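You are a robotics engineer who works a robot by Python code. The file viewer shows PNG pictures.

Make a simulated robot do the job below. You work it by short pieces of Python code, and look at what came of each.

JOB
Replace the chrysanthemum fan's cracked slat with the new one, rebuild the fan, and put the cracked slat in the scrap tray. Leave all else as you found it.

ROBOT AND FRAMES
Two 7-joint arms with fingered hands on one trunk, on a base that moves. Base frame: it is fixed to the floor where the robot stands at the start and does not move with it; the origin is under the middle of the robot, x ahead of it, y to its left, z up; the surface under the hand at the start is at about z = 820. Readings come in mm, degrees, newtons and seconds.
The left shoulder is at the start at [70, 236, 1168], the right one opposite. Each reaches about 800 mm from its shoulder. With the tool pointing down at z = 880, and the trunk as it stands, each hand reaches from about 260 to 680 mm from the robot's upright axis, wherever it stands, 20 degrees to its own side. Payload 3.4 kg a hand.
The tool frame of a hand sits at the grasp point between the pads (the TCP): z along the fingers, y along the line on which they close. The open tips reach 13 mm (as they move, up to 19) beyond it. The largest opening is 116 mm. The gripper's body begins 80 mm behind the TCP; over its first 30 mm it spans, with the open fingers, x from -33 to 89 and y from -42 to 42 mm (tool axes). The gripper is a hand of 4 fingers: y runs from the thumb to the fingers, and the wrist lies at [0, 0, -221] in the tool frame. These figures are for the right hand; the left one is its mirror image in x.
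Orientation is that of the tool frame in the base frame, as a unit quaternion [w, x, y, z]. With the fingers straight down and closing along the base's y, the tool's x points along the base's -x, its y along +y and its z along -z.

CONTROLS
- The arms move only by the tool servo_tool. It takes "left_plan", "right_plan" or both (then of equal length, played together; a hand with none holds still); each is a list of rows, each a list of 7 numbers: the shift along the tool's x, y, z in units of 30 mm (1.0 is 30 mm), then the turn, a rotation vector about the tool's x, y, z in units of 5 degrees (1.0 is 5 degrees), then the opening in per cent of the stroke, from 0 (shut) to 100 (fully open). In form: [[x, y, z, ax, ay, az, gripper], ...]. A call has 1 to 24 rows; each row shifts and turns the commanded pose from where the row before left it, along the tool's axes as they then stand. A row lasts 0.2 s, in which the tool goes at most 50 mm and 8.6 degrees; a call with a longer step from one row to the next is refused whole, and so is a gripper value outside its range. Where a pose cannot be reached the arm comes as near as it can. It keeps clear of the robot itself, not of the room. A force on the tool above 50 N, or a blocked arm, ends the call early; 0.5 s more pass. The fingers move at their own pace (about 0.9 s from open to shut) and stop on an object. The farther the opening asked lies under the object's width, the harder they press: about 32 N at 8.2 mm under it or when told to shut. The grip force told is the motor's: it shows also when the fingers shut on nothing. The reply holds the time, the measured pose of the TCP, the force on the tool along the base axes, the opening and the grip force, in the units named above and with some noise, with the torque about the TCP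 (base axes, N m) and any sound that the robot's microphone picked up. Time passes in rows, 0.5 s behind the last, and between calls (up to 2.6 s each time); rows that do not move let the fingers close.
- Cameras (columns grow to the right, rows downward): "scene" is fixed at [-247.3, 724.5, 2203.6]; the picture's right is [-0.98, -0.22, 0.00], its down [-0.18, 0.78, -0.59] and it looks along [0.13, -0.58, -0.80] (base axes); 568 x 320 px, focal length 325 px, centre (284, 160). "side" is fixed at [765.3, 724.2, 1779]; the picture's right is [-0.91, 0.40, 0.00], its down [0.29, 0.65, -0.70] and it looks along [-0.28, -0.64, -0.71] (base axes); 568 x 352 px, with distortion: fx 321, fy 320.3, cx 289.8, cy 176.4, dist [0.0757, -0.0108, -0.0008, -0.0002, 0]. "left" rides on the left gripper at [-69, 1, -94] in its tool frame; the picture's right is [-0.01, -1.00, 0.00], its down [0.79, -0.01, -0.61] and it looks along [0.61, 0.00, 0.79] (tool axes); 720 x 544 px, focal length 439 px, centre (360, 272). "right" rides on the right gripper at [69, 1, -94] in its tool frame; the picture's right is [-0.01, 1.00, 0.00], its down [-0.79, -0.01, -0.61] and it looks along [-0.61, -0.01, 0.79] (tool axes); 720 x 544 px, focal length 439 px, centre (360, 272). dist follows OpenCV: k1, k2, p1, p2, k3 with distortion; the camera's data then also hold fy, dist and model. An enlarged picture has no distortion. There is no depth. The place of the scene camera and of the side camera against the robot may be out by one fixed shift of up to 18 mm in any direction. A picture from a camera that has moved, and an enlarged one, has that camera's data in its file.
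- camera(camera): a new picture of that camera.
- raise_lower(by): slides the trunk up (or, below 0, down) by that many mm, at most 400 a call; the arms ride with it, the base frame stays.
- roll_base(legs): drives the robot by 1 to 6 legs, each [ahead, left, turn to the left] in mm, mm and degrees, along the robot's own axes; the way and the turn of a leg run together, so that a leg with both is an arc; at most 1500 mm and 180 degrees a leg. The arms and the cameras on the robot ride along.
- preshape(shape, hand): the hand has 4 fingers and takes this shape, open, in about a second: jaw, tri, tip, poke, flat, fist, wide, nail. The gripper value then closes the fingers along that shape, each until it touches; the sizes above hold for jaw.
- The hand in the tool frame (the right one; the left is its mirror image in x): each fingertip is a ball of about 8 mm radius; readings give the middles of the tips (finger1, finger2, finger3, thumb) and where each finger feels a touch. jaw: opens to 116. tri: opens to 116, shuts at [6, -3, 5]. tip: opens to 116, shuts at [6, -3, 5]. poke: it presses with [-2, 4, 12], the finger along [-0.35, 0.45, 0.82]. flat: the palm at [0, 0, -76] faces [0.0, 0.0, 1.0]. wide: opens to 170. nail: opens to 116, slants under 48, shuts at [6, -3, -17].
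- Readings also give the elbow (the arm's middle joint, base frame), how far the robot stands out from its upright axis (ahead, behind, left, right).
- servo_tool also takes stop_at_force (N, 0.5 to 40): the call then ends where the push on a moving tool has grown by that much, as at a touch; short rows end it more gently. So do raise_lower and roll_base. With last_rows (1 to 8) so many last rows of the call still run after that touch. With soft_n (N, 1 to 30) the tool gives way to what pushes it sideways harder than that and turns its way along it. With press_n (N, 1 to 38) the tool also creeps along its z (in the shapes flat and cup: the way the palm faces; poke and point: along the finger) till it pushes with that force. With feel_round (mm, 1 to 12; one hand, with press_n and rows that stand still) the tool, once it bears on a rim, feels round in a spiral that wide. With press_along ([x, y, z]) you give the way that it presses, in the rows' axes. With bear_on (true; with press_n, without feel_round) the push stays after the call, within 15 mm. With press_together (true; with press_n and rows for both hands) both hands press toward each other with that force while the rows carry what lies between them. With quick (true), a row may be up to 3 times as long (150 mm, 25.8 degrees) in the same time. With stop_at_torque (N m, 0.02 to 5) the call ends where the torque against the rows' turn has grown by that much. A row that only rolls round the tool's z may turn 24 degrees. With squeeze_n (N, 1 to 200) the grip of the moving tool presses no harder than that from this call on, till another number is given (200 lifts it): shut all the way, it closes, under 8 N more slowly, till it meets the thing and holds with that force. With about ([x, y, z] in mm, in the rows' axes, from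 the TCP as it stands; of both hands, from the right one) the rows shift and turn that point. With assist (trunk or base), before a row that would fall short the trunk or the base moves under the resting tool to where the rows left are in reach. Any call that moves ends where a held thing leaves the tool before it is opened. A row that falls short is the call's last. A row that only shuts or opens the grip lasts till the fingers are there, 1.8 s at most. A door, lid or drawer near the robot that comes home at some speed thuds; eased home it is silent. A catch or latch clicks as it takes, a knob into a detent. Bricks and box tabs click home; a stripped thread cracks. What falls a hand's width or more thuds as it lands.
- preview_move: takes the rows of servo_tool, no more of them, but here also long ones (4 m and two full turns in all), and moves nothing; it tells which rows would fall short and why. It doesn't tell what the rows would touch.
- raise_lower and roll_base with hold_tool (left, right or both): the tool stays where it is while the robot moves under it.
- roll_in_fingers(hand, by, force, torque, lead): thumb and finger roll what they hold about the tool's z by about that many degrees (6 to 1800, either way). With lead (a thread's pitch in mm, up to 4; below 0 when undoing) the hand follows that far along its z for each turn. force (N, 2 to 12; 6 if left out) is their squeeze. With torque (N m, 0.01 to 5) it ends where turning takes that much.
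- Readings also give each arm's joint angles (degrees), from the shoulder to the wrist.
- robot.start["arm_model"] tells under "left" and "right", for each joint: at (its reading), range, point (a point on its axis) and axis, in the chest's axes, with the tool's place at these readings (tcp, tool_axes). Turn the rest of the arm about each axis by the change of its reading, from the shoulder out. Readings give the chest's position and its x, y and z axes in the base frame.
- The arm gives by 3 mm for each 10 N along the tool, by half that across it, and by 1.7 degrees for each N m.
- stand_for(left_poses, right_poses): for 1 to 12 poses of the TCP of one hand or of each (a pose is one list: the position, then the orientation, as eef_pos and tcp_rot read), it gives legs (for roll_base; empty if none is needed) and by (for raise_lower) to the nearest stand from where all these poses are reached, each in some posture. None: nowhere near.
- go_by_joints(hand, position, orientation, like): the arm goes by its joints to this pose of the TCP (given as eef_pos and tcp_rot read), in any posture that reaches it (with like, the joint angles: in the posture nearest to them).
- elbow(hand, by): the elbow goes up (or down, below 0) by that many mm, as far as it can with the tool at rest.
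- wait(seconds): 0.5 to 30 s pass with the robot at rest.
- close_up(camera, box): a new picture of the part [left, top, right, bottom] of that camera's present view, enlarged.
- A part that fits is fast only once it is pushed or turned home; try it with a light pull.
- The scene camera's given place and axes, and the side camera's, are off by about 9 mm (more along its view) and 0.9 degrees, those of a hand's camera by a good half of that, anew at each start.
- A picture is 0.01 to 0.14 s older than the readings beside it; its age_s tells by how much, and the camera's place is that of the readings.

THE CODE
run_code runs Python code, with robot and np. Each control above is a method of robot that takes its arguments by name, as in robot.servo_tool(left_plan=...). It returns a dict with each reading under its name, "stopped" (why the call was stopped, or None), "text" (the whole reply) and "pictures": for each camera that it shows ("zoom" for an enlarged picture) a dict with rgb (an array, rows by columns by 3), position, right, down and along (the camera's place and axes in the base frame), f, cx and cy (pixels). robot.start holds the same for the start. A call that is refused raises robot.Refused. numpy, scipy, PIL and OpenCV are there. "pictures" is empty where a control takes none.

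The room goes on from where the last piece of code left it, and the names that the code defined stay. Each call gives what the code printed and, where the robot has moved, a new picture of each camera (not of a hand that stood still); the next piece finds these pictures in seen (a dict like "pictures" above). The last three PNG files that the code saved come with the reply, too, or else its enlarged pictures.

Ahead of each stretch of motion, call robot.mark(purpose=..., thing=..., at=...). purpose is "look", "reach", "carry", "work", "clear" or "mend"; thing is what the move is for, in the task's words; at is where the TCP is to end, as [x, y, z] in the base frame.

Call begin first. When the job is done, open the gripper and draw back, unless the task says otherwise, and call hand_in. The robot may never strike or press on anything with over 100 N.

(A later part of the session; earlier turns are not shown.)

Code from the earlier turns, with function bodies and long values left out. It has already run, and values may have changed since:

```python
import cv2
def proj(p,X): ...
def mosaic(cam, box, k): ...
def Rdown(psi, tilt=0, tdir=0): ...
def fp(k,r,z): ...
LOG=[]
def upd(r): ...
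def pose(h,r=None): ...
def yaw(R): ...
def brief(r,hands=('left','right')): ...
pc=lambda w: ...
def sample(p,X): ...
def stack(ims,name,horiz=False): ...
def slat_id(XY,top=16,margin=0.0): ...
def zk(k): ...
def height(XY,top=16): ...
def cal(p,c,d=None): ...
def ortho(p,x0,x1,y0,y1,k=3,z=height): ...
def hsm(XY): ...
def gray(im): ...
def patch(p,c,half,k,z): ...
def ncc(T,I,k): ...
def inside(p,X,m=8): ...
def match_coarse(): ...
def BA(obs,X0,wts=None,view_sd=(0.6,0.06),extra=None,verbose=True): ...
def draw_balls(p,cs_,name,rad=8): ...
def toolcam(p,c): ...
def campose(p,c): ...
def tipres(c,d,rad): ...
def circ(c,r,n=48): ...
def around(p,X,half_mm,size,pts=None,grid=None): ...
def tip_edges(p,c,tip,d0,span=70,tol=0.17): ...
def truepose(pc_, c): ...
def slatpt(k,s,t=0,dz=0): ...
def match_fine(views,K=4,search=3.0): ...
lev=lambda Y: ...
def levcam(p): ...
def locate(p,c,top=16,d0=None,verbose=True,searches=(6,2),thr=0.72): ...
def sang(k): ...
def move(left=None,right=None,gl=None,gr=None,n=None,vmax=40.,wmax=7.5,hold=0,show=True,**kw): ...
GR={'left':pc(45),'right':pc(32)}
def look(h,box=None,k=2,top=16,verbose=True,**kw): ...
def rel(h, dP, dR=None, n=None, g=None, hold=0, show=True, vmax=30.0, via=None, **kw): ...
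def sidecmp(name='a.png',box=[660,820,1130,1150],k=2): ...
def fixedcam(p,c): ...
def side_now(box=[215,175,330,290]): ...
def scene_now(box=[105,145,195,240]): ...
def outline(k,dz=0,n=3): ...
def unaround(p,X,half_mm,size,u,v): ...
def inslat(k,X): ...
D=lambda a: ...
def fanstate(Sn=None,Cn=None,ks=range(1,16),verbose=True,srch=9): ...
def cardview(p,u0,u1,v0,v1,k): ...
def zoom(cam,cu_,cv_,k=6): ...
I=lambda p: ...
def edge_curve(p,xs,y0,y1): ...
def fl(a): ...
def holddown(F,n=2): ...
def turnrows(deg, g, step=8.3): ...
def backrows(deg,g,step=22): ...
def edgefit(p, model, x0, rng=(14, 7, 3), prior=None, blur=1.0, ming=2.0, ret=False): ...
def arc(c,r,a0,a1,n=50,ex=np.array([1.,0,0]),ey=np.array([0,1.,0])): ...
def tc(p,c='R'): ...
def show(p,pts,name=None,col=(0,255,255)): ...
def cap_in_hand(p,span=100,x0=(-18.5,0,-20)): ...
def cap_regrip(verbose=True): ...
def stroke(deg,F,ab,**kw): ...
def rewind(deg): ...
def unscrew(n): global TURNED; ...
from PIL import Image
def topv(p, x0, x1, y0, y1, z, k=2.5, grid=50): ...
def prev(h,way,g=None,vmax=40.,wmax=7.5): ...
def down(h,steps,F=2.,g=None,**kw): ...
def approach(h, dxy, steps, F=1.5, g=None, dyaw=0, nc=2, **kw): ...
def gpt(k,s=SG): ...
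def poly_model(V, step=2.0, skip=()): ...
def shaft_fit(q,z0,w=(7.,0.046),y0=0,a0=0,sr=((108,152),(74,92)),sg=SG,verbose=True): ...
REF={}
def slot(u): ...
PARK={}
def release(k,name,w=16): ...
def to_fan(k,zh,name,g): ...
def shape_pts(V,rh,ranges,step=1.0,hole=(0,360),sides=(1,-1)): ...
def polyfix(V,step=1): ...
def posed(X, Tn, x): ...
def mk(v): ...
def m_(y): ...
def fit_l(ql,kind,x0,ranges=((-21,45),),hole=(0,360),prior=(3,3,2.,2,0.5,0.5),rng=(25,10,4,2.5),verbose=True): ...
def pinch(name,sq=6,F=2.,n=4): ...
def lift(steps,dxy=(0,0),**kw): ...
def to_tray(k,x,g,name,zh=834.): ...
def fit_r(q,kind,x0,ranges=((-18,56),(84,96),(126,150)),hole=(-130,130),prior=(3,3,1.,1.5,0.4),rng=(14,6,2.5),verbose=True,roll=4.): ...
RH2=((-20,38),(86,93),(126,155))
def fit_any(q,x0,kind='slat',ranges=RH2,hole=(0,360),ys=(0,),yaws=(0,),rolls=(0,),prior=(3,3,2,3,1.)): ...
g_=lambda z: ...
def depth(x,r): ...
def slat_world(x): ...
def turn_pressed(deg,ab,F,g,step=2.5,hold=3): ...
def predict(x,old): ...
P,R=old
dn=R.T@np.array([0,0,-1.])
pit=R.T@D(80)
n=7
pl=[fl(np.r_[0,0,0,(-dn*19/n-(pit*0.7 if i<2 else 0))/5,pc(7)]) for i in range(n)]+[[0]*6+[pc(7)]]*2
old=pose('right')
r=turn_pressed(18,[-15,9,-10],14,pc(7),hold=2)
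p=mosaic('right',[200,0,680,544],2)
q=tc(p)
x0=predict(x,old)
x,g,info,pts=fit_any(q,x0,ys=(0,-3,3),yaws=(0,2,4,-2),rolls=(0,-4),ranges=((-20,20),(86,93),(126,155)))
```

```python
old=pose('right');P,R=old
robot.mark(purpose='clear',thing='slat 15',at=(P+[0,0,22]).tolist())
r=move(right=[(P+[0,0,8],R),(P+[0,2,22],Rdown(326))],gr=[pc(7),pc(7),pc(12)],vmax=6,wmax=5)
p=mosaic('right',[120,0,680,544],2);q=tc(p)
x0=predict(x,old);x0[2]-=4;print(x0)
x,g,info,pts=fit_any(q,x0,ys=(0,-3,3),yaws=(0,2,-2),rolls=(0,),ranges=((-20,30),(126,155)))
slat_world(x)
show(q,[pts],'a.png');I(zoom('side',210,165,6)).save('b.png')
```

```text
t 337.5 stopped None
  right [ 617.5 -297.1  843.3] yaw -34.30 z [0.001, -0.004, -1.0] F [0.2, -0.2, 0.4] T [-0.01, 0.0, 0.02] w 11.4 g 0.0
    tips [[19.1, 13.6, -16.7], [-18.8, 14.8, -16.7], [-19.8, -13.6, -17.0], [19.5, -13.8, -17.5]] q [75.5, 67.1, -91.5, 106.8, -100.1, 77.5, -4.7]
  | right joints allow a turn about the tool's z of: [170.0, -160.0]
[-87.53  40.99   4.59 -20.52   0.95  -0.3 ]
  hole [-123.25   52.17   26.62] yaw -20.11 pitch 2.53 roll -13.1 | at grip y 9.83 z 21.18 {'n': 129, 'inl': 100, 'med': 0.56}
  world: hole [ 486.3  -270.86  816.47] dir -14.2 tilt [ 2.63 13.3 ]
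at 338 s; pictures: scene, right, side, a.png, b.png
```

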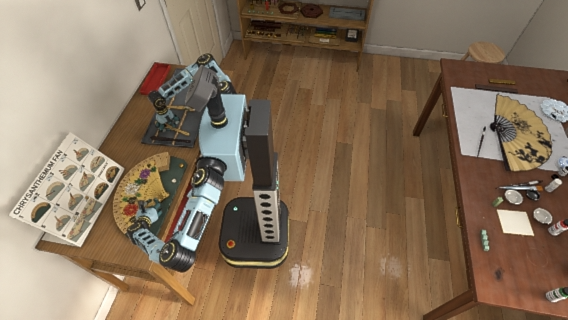

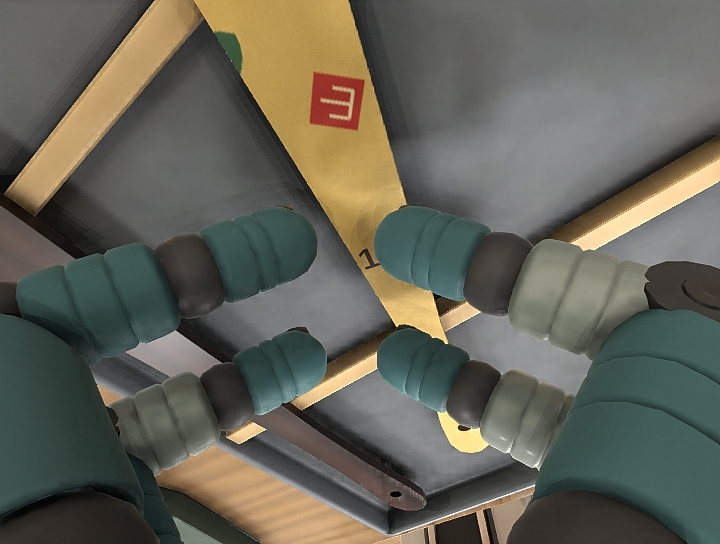

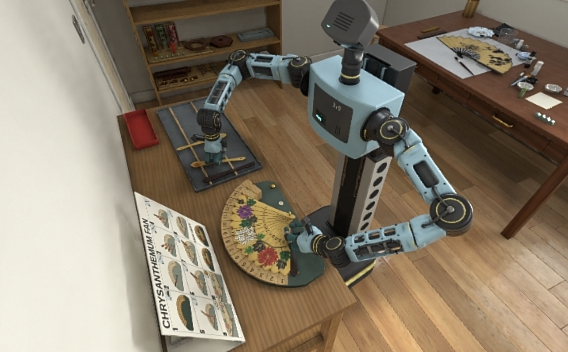

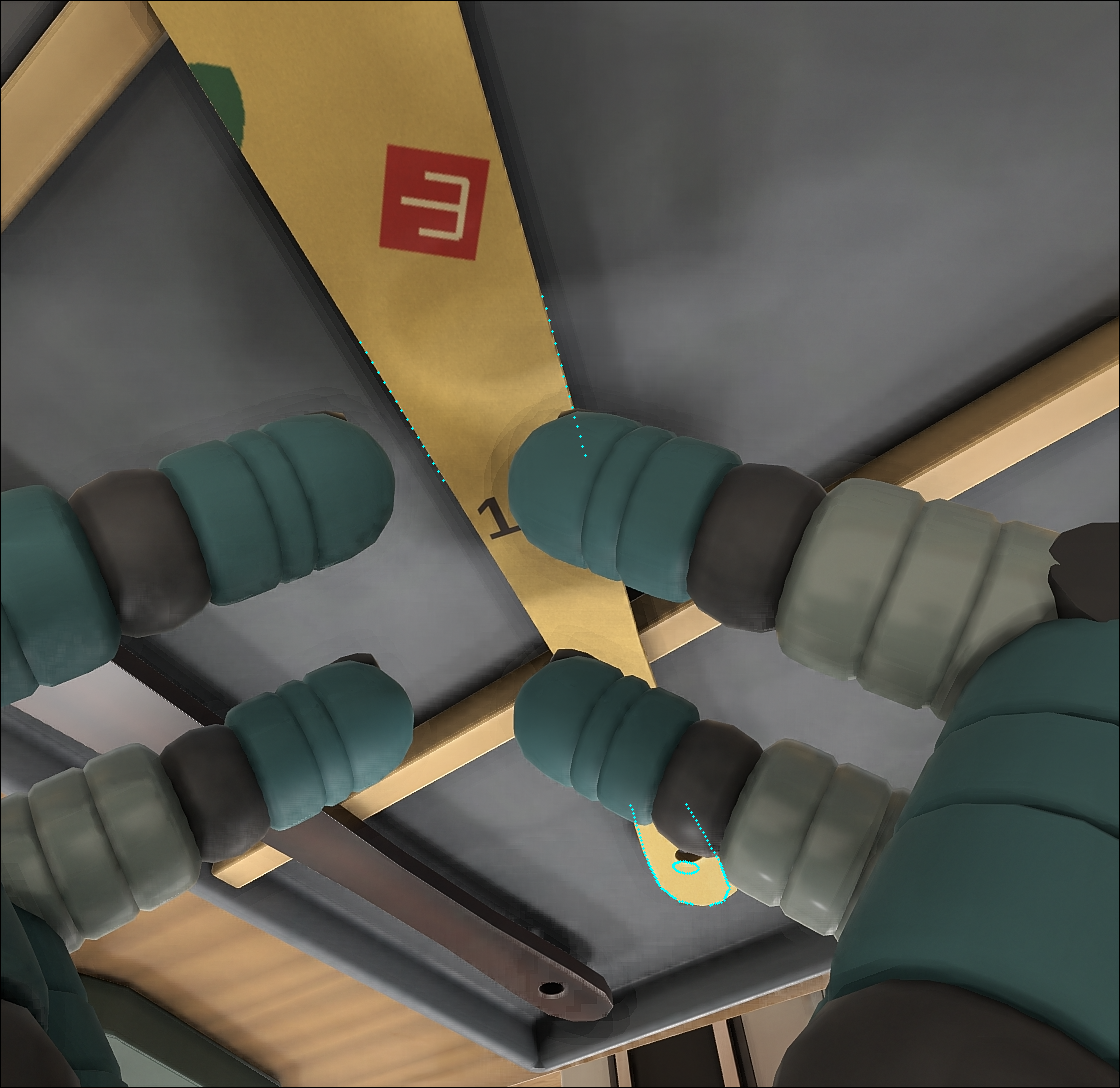

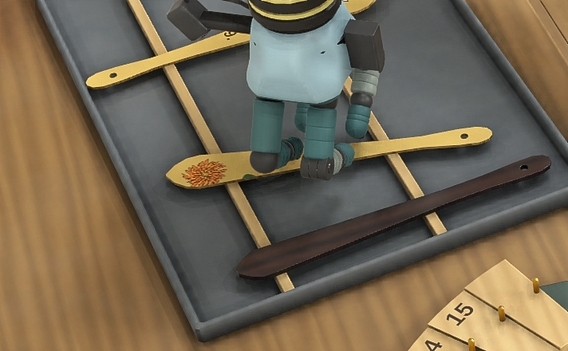

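```python
from collections import defaultdict
acc=defaultdict(set)
for r_ in LOG:
    if r_.get('right_shape')=='nail' and 'right_touch' not in r_['text'] and abs(r_['right_wrist_force'][2])<1.3 and r_['right_grasp_force']<1:
        for i,t_ in enumerate(r_['right_fingertips']): acc[int(round(r_['right_grip_width']/5)*5)].add((i,)+tuple(t_))
for w_ in sorted(acc):
    A=np.array(list(acc[w_]));print(w_,len(A),'y',np.abs(A[:,2]).mean().round(2),'z',A[:,3].mean().round(2),'+-',(A[:,3].std()/np.sqrt(len(A))).round(2),[A[A[:,0]==i,3].mean().round(1) for i in range(4) if (A[:,0]==i).any()])
# refit the stored pictures with roll
for key,x0 in (('hover',[-96.4,-3,2,0.6,0,0]),('touch',[-97.6,1.8,-9.6,-0.8,0,0]),('grip',[-98,1.9,-11,-0.8,0.3,0]),('held',[-98.5,2.9,-10,-1.3,0.5,0])):
    print(key);fit_any(tc(REF[15][key]),x0,ranges=((-20,44),(86,93),(126,155)),hole=(-130,130),yaws=(0,0.4,-0.4),rolls=(0,-4))
PARK[15]=dict(hole=np.array([522.,-281.7,834.3]),dir=-14.0)
```

```text
10 4 y 13.95 z -16.98 +- 0.16 [np.float64(-16.7), np.float64(-16.7), np.float64(-17.0), np.float64(-17.5)]
15 8 y 15.98 z -16.73 +- 0.12 [np.float64(-16.6), np.float64(-17.2), np.float64(-16.4), np.float64(-16.6)]
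20 8 y 18.62 z -17.3 +- 0.28 [np.float64(-17.8), np.float64(-16.9), np.float64(-16.7), np.float64(-17.8)]
25 15 y 20.38 z -17.45 +- 0.2 [np.float64(-17.7), np.float64(-17.1), np.float64(-17.9), np.float64(-17.0)]
30 36 y 23.11 z -17.39 +- 0.11 [np.float64(-17.4), np.float64(-17.3), np.float64(-17.7), np.float64(-17.2)]
35 6 y 24.07 z -17.15 +- 0.32 [np.float64(-17.8), np.float64(-16.7), np.float64(-17.2), np.float64(-16.1)]
115 4 y 65.65 z 5.25 +- 0.17 [np.float64(5.2), np.float64(5.1), np.float64(4.9), np.float64(5.8)]
hover
  hole [-96.53  -3.04   2.06] yaw 0.63 pitch -0.01 roll 0.3 | at grip y -1.97 z 2.07 {'n': 181, 'inl': 175, 'med': 0.2}
touch
  hole [-97.68   1.76  -9.55] yaw -0.82 pitch -0.00 roll -0.2 | at grip y 0.37 z -9.54 {'n': 182, 'inl': 159, 'med': 0.32}
grip
  hole [-97.96   1.93 -11.09] yaw -0.80 pitch 0.35 roll -2.9 | at grip y 0.56 z -11.69 {'n': 182, 'inl': 167, 'med': 0.23}
held
  hole [-98.14   2.79  -9.6 ] yaw -1.35 pitch 0.84 roll -3.5 | at grip y 0.48 z -11.04 {'n': 182, 'inl': 156, 'med': 0.38}
at 338 s; pictures: none, as the robot has not moved
```

```python
def sdir(a): 
    a=a%360;return a+360 if a<100 else a
def to_fan(k,zh,name,g,dy=1.3,da=-0.4):
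    P,R=pose('right');G=gpt(k)+dy*D(sang(k)+90)[:2];a1=sang(k)+360+da;Rg=Rdown(a1);a0=sdir(yaw(R))
    d=G-P[:2];d/=np.linalg.norm(d)
    way=[(np.r_[P[:2],max(852,P[2]+6)],R),(np.r_[P[:2]+35*d,889],Rdown(a0+0.12*(a1-a0))),(np.r_[G-12*d,891],Rdown(a0+0.97*(a1-a0))),(np.r_[G,zh+9],Rg),(np.r_[G,zh],Rg)]
    robot.mark(purpose='reach',thing=name,at=[G[0],G[1],zh-8])
    r=move(right=way,gr=g,vmax=38,wmax=7.5,show=False);assert r['stopped'] is None,r['stopped']
    return r
RF=((-18,50),(84,96),(126,152))
def see_r(x0,ranges=RF,hole=(-130,130),kind='slat',**kw):
    p=mosaic('right',[230,0,480,544],3);q=tc(p)
    x,g,info,pts=fit_any(q,x0,kind=kind,ranges=ranges,hole=hole,**kw)
    return p,x,g,info,show(q,[pts])
k=14
r=to_fan(k,869.6,'slat 14',pc(18));brief(r,('right',))
p,x,g,info,im=see_r([-96.5,-1,-1,0,0,0],ys=(0,-2,2),yaws=(0,1,-1),prior=(3,3,2,2,0.3))
REF[k]=dict(hover=p,hoverpose=pose('right'),xh=x,left=mosaic('left',[400,0,600,190],5),side=side_now())
stack([im,I(REF[k]['left'])],'a.png',True)
```

```text
t 341.1 stopped None
  right [529.8  32.2 869.2] yaw -49.44 z [0.005, -0.003, -1.0] F [0.2, 0.1, 0.3] T [-0.01, -0.01, 0.0] w 17.1 g 0.1
    tips [[18.7, 16.6, -17.2], [-19.0, 17.1, -16.0], [-18.8, -17.4, -17.8], [19.2, -16.8, -18.2]] q [77.2, 11.4, -90.4, 92.4, -102.9, 87.7, 50.9]
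  | right joints allow a turn about the tool's z of: [130.0, -220.0]
  hole [-98.6    0.08  -0.31] yaw -0.34 pitch 0.27 roll 0.2 | at grip y -0.51 z -0.77 {'n': 180, 'inl': 173, 'med': 0.23}
at 341 s; pictures: scene, right, side, a.png
```

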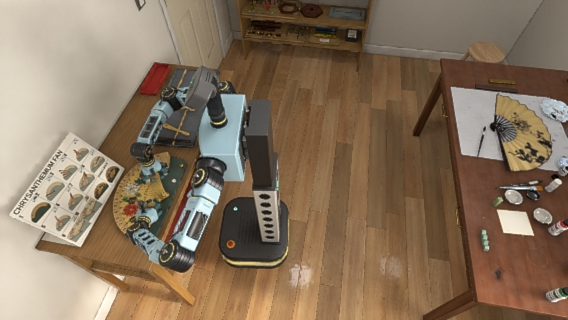

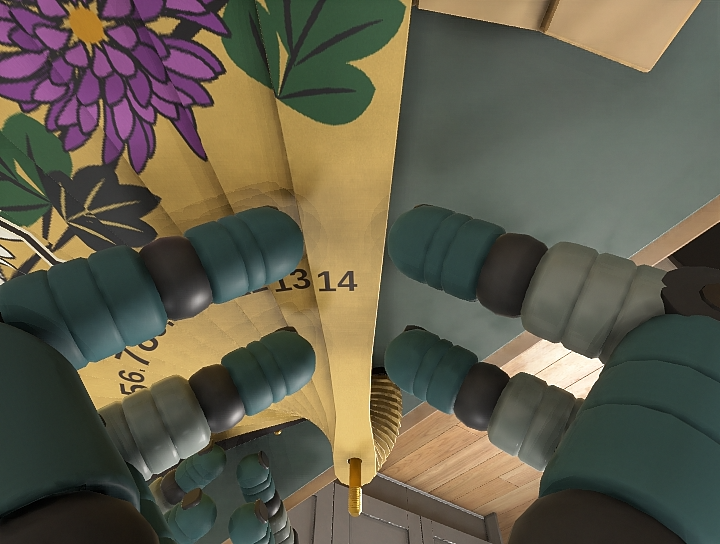

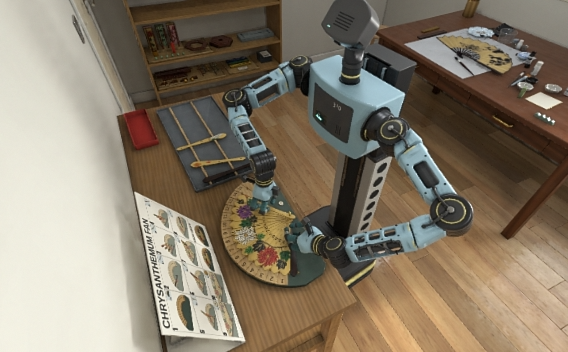

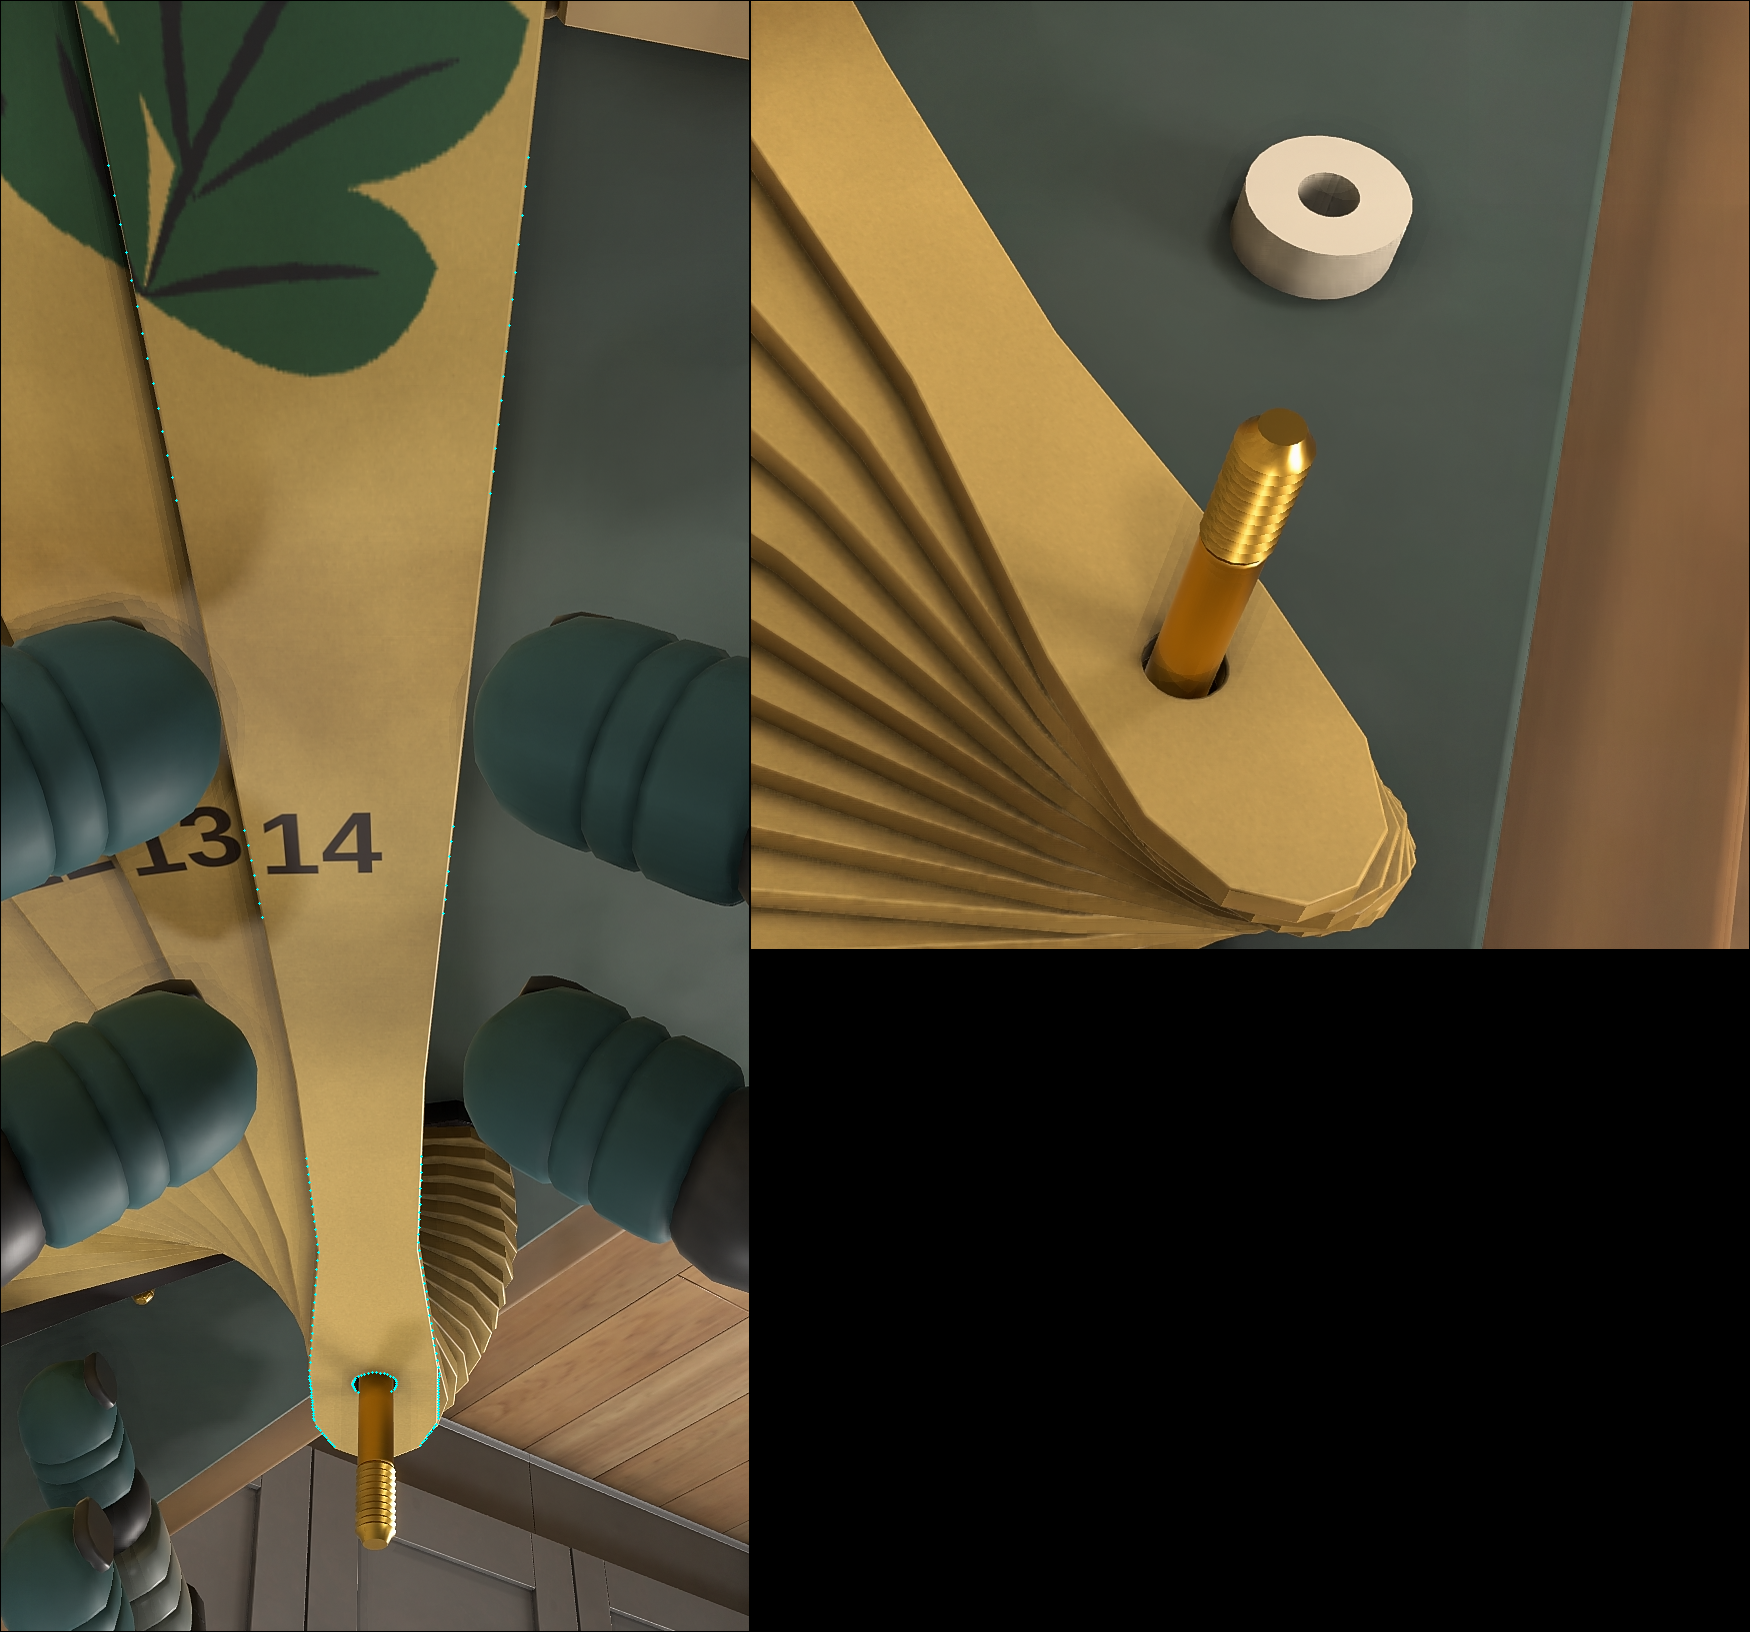

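```python
def step(d,dxy=(0,0),dyaw=0.,dpitch=0.,g=None,n=None,**kw):
    # smooth short move: down by d (base z), side shift and turns in tool axes, early in the move
    P,R=pose('right');dn=R.T@np.array([0,0,-1.]);g=GR['right'] if g is None else g
    n=n or int(np.clip(np.ceil(abs(d)/2.5)+0,1,8));v=np.linspace(1.6,0.4,n) if n>1 else np.ones(1);v=v/v.sum()
    e=np.zeros(n);m=min(n,2);e[:m]=1/m
    pl=[fl(np.r_[(dn*d*v[i]+np.r_[dxy,0]*e[i])/30,0,dpitch*e[i]/5,dyaw*e[i]/5,g]) for i in range(n)]
    r=upd(robot.servo_tool(right_plan=pl,**kw));GR['right']=g;return r
r=step(7.0,(0,-0.3));brief(r,('right',))
p,x,g,info,im=see_r(x+[0,0.3,-7,0,0,0],prior=(3,3,2,2,0.3))
im.save('a.png')
```

```text
t 341.9 stopped None
  right [529.6  30.6 861.2] yaw -49.44 z [0.003, -0.003, -1.0] F [0.7, 0.1, -0.1] T [-0.02, 0.0, 0.01] w 17.1 g 0.0
    tips [[18.7, 16.6, -17.2], [-19.0, 17.1, -16.0], [-18.8, -17.4, -17.8], [19.2, -16.8, -18.2]] q [76.6, 11.3, -91.0, 92.1, -103.5, 87.0, 50.8]
  | right joints allow a turn about the tool's z of: [140.0, -220.0]
  hole [-99.07  -0.34  -7.63] yaw -0.35 pitch 0.20 roll 0.2 | at grip y -0.94 z -7.98 {'n': 180, 'inl': 174, 'med': 0.23}
at 342 s; pictures: scene, right, side, a.png
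```

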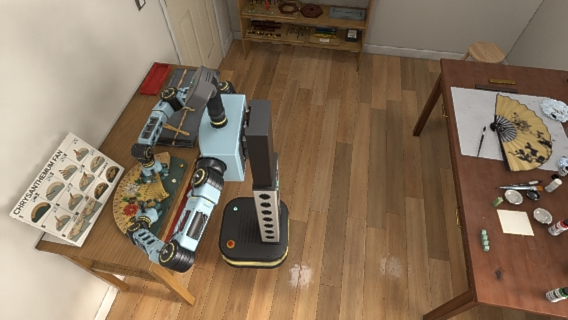

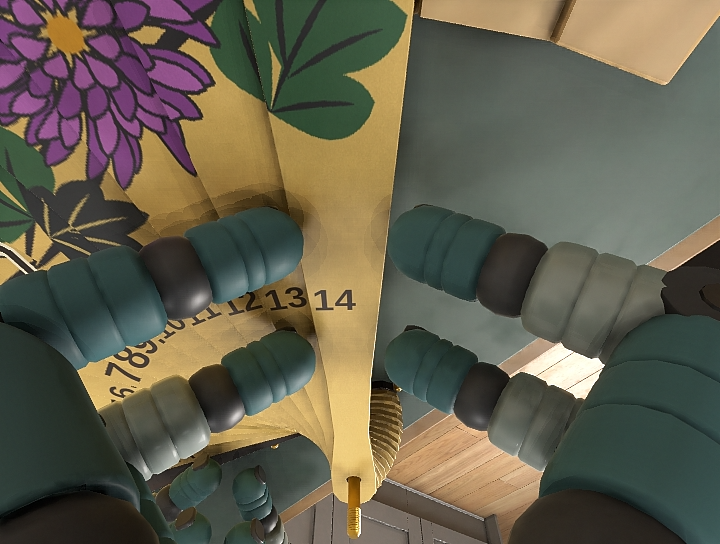

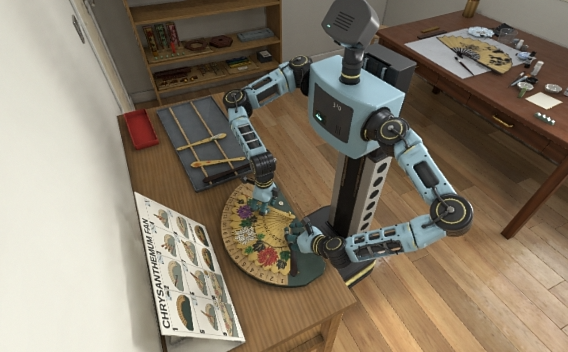

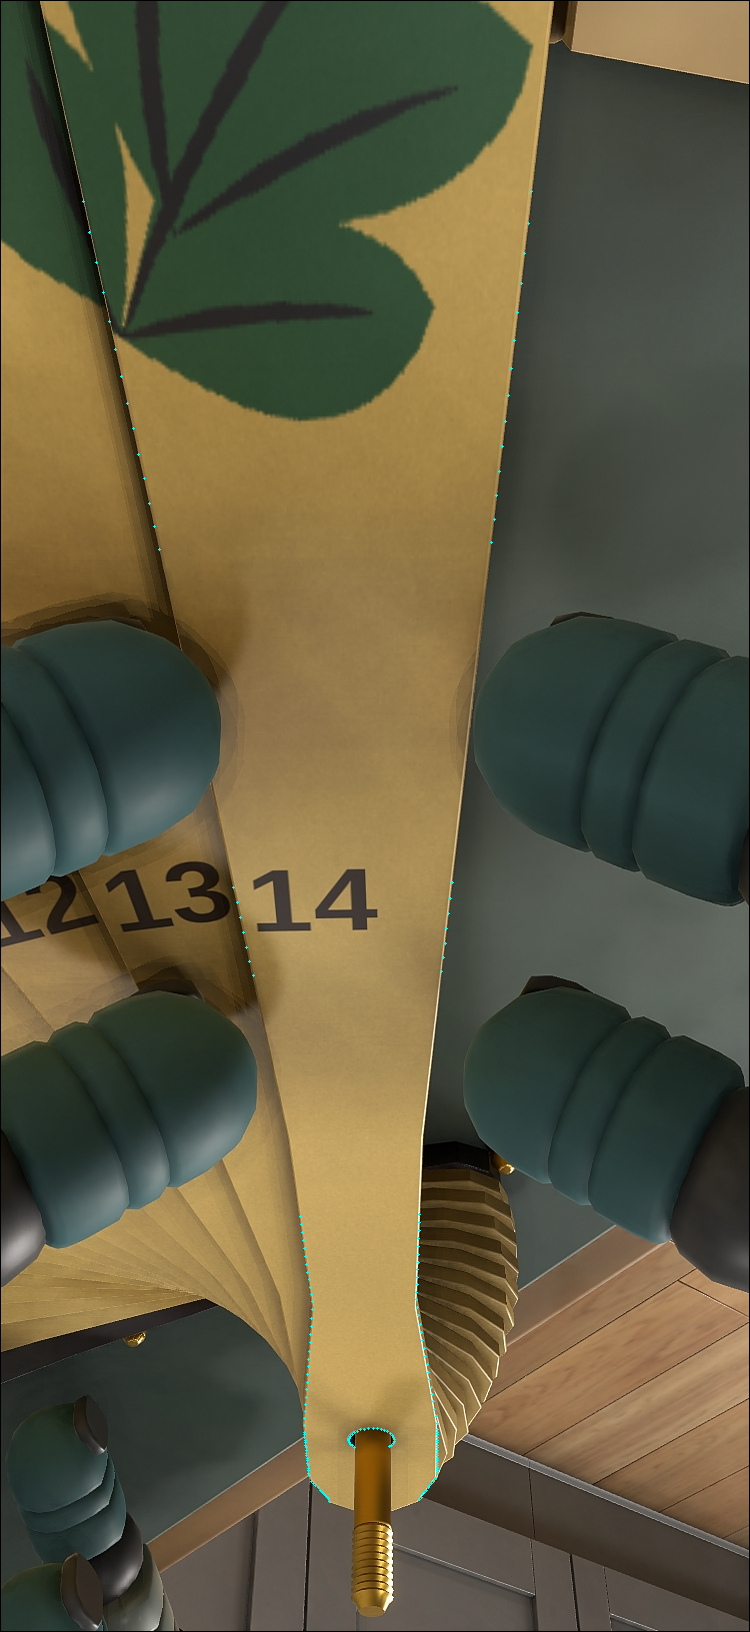

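```python
def finger_shift(pa,pb):
    A=cv2.cvtColor(pa['rgb'],cv2.COLOR_RGB2LAB).astype(np.float32)[...,1];B=cv2.cvtColor(pb['rgb'],cv2.COLOR_RGB2LAB).astype(np.float32)[...,1]
    La=cv2.cvtColor(pa['rgb'],cv2.COLOR_RGB2GRAY).astype(np.float32);Lb=cv2.cvtColor(pb['rgb'],cv2.COLOR_RGB2GRAY).astype(np.float32)
    out={}
    for n_,(l,t,r_,b) in dict(outL=(20,680,150,830),outR=(540,670,700,830),inL=(75,1050,200,1180),inR=(520,1040,660,1170)).items():
        hp=lambda Z:cv2.GaussianBlur(Z,(0,0),1.2)-cv2.GaussianBlur(Z,(0,0),6)
        m=cv2.matchTemplate(hp(Lb)[t-15:b+15,l-15:r_+15],hp(La)[t:b,l:r_],cv2.TM_CCOEFF_NORMED);i,j=np.unravel_index(np.argmax(m),m.shape);i=np.clip(i,1,29);j=np.clip(j,1,29)
        di=0.5*(m[i-1,j]-m[i+1,j])/(m[i-1,j]-2*m[i,j]+m[i+1,j]);dj=0.5*(m[i,j-1]-m[i,j+1])/(m[i,j-1]-2*m[i,j]+m[i,j+1])
        out[n_]=(round(j+dj-15,1),round(i+di-15,1),round(float(m[i,j]),2))
    return out
print('14',finger_shift(REF[14]['hover'],p))
print('15',finger_shift(REF[15]['hover'],REF[15]['touch']))
print('16',finger_shift(REF[16]['hover'],REF[16]['touch']))
ims=[I(a).crop((60,930,300,1110)).resize((720,540),Image.BICUBIC) for a in (REF[14]['hover'],p,REF[15]['touch'])]
stack([Image.fromarray((255*(np.asarray(i)/255.)**0.6).astype(np.uint8)) for i in ims],'a.png',True)
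print(proj(tc(p),np.array([[-19,-16,-17],[-19,-16,-18],[19,-16,-17],[19,-16,-18]])))
```

```text
14 {'outL': (np.float64(0.0), np.float64(-0.1), 1.0), 'outR': (np.float64(0.0), np.float64(0.1), 0.99), 'inL': (np.float64(-0.0), np.float64(-0.1), 0.99), 'inR': (np.float64(0.0), np.float64(0.0), 0.99)}
15 {'outL': (np.float64(-5.1), np.float64(0.2), 0.99), 'outR': (np.float64(2.0), np.float64(0.2), 0.98), 'inL': (np.float64(-1.9), np.float64(0.7), 0.99), 'inR': (np.float64(0.0), np.float64(0.1), 0.99)}
16 {'outL': (np.float64(3.9), np.float64(3.0), 0.97), 'outR': (np.float64(0.2), np.float64(0.4), 0.99), 'inL': (np.float64(1.0), np.float64(0.7), 0.99), 'inR': (np.float64(0.0), np.float64(0.1), 0.99)}
[[ 174.62 1092.65]
 [ 173.23 1101.61]
 [ 114.04  733.49]
 [ 111.76  741.64]]
at 342 s; pictures: none, as the robot has not moved
```

```python
REF[14].update(touch=p,touchpose=pose('right'),xt=x)
robot.mark(purpose='reach',thing='slat 14: pinch',at=pose('right')[0].tolist())
r=upd(robot.servo_tool(right_plan=[[0]*7],squeeze_n=2.5));GR['right']=0.;brief(r,('right',))
p,x,g,info,im=see_r(x,ranges=RH2,prior=(3,3,2,2,0.5),ys=(0,1.5,-1.5),rolls=(0,-5,5))
depth(x,r)
stack([im,I(mosaic('left',[400,0,600,190],5))],'a.png',True)
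```

```text
t 342.8 stopped None
  right [529.9  30.8 861.7] yaw -49.44 z [0.005, -0.003, -1.0] F [0.1, 1.0, 1.6] T [-0.07, -0.03, 0.02] w 7.5 g 3.1
    tips [[19.1, 14.4, -17.2], [-18.9, 11.3, -17.2], [-19.0, -11.3, -16.5], [19.5, -12.9, -17.5]] q [76.6, 11.3, -91.0, 92.0, -103.5, 86.9, 50.7]
  | left_mean force: [0.21, -0.37, -0.05]
  | right_mean force: [0.44, 0.46, 1.57]
  | right_touch: [[22.6, 12.0, -8.6], [-14.3, 8.6, -7.3], [-14.1, -7.9, -8.4], [24.0, -10.7, -8.6]]
  | right joints allow a turn about the tool's z of: [140.0, -220.0]
  hole [-98.11  -1.71  -7.46] yaw 0.10 pitch 0.15 roll -0.8 | at grip y -1.54 z -7.72 {'n': 156, 'inl': 137, 'med': 0.42}
  tips in slat frame (s,t,z): [[117.3, 16.0, -9.2], [79.3, 13.0, -9.3], [79.1, -9.6, -9.0], [117.6, -11.3, -9.9]] depth [-5.1 -4.9 -1.5 -0.3]
at 345 s; pictures: scene, right, side, a.png
```

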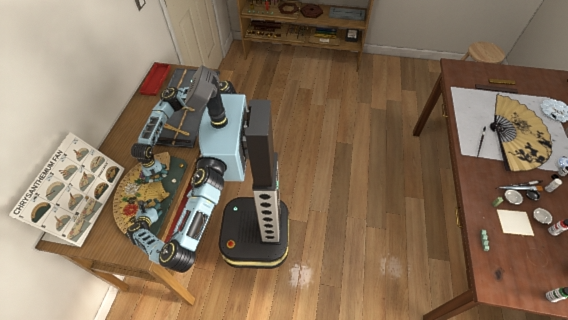

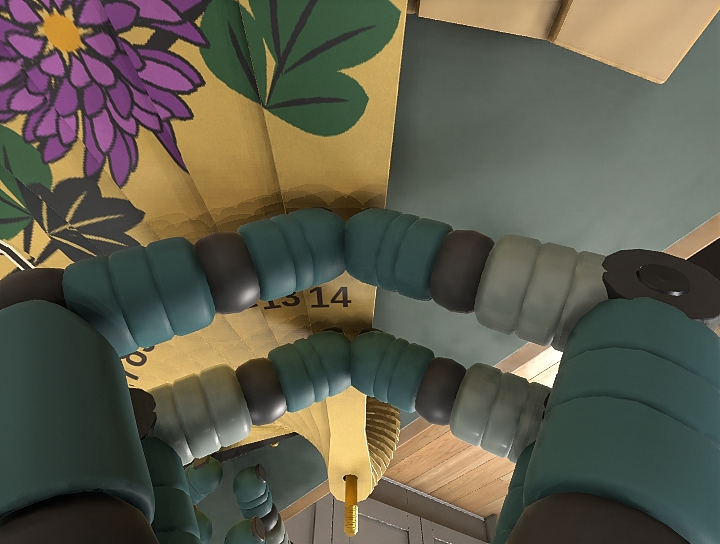

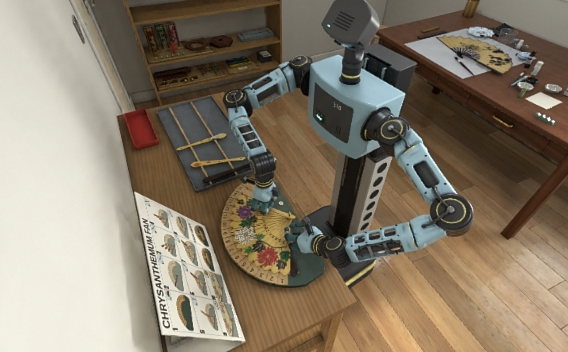

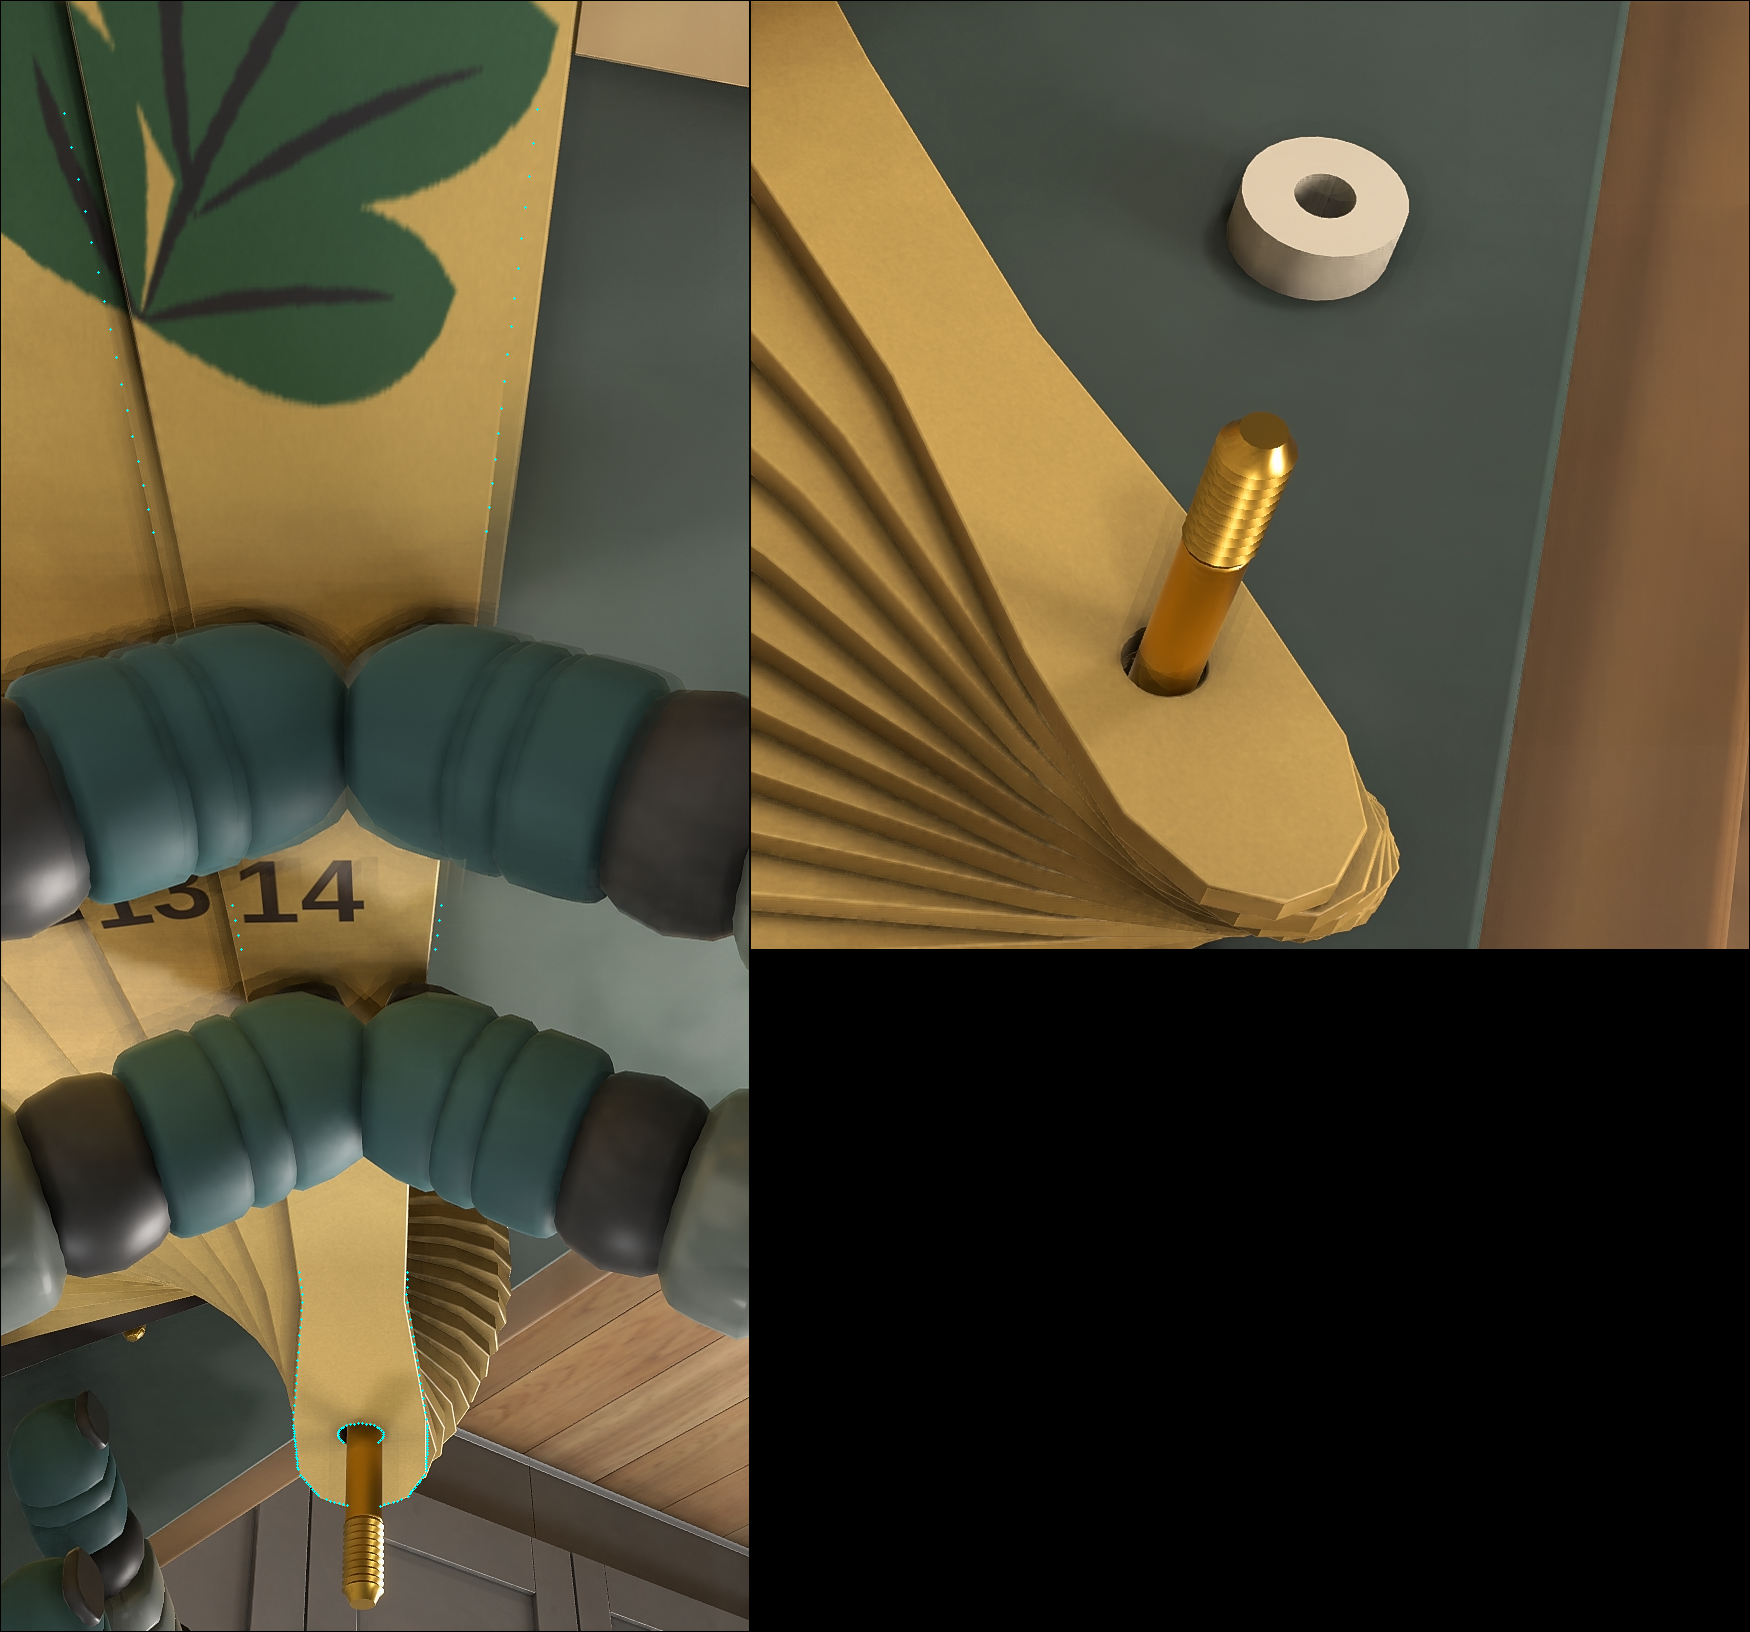

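```python
r=upd(robot.wait(seconds=0.5));brief(r,('right',))
p,x,g,info,im=see_r(x,ranges=RH2,prior=(3,3,2,2,0.5),ys=(0,1.5,-1.5),yaws=(0,1,-1),rolls=(0,-5,5))
depth(x,r)
stack([im,g_(zoom('right',348,340,6)),g_(zoom('right',345,215,6))],'a.png',True)
```

```text
t 345.2 stopped None
  right [529.9  30.7 861.6] yaw -49.44 z [0.004, -0.002, -1.0] F [-0.4, 0.5, 3.4] T [0.05, 0.01, 0.06] w 0.0 g 2.5
    tips [[18.3, 6.4, -18.0], [-18.0, 4.9, -17.7], [-19.0, -3.6, -17.6], [18.9, -6.6, -18.1]] q [76.6, 11.4, -90.9, 92.0, -103.5, 86.9, 50.7]
  | left_mean force: [0.05, -0.25, -0.34]
  | right_mean force: [-0.26, -0.11, 3.56]
  hole [-99.01  -1.29  -8.05] yaw -0.23 pitch -0.05 roll 0.1 | at grip y -1.69 z -7.97 {'n': 174, 'inl': 166, 'med': 0.25}
  tips in slat frame (s,t,z): [[117.3, 8.1, -10.1], [81.0, 6.5, -9.7], [80.0, -2.0, -9.6], [117.9, -4.9, -10.1]] depth [2.8 1.7 6.1 6.1]
at 345 s; pictures: scene, side
```

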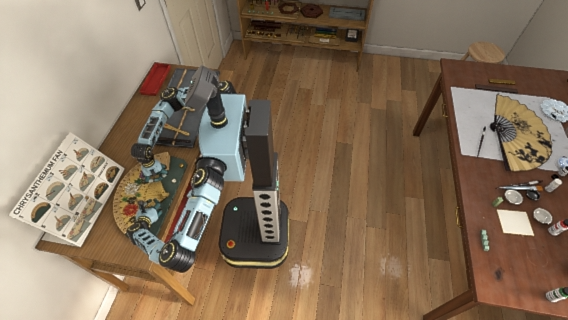

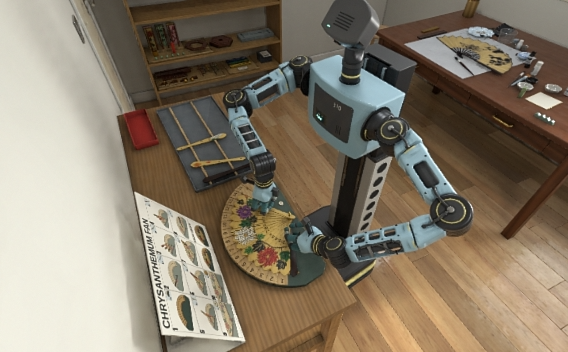

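```python
robot.mark(purpose='mend',thing='slat 14: the nails slid over it; pinch a little lower',at=(pose('right')[0]-[0,0,0.8]).tolist())
P,R=pose('right');dn=R.T@np.array([0,0,-1.])
r=upd(robot.servo_tool(right_plan=[[0]*6+[pc(18)],fl(np.r_[(dn*0.75+[0,-0.9,0])/30,0,0,0,pc(18)])]));GR['right']=pc(18);brief(r,('right',))
p,x,g,info,im=see_r(x+[0,0.9,-0.7,0,0,0],prior=(3,3,2,2,0.3),ys=(0,1.5,-1.5))
stack([im,I(mosaic('left',[400,0,600,190],5))],'a.png',True)
```

```text
t 346.6 stopped None
  right [530.4  32.8 860. ] yaw -49.44 z [0.005, -0.003, -1.0] F [0.2, -0.3, 0.9] T [0.0, -0.01, 0.05] w 18.2 g 0.1
    tips [[18.6, 17.4, -16.5], [-18.6, 16.9, -16.9], [-18.9, -16.4, -16.9], [19.0, -17.6, -17.8]] q [76.5, 11.1, -91.1, 91.6, -103.6, 86.8, 50.5]
  | right_touch: [-, -, [-17.7, -15.1, -7.5], -]
  | right joints allow a turn about the tool's z of: [140.0, -220.0]
  hole [-99.02   0.28  -9.51] yaw -0.18 pitch -0.12 roll 0.3 | at grip y -0.03 z -9.31 {'n': 180, 'inl': 173, 'med': 0.21}
at 347 s; pictures: scene, right, side, a.png
```

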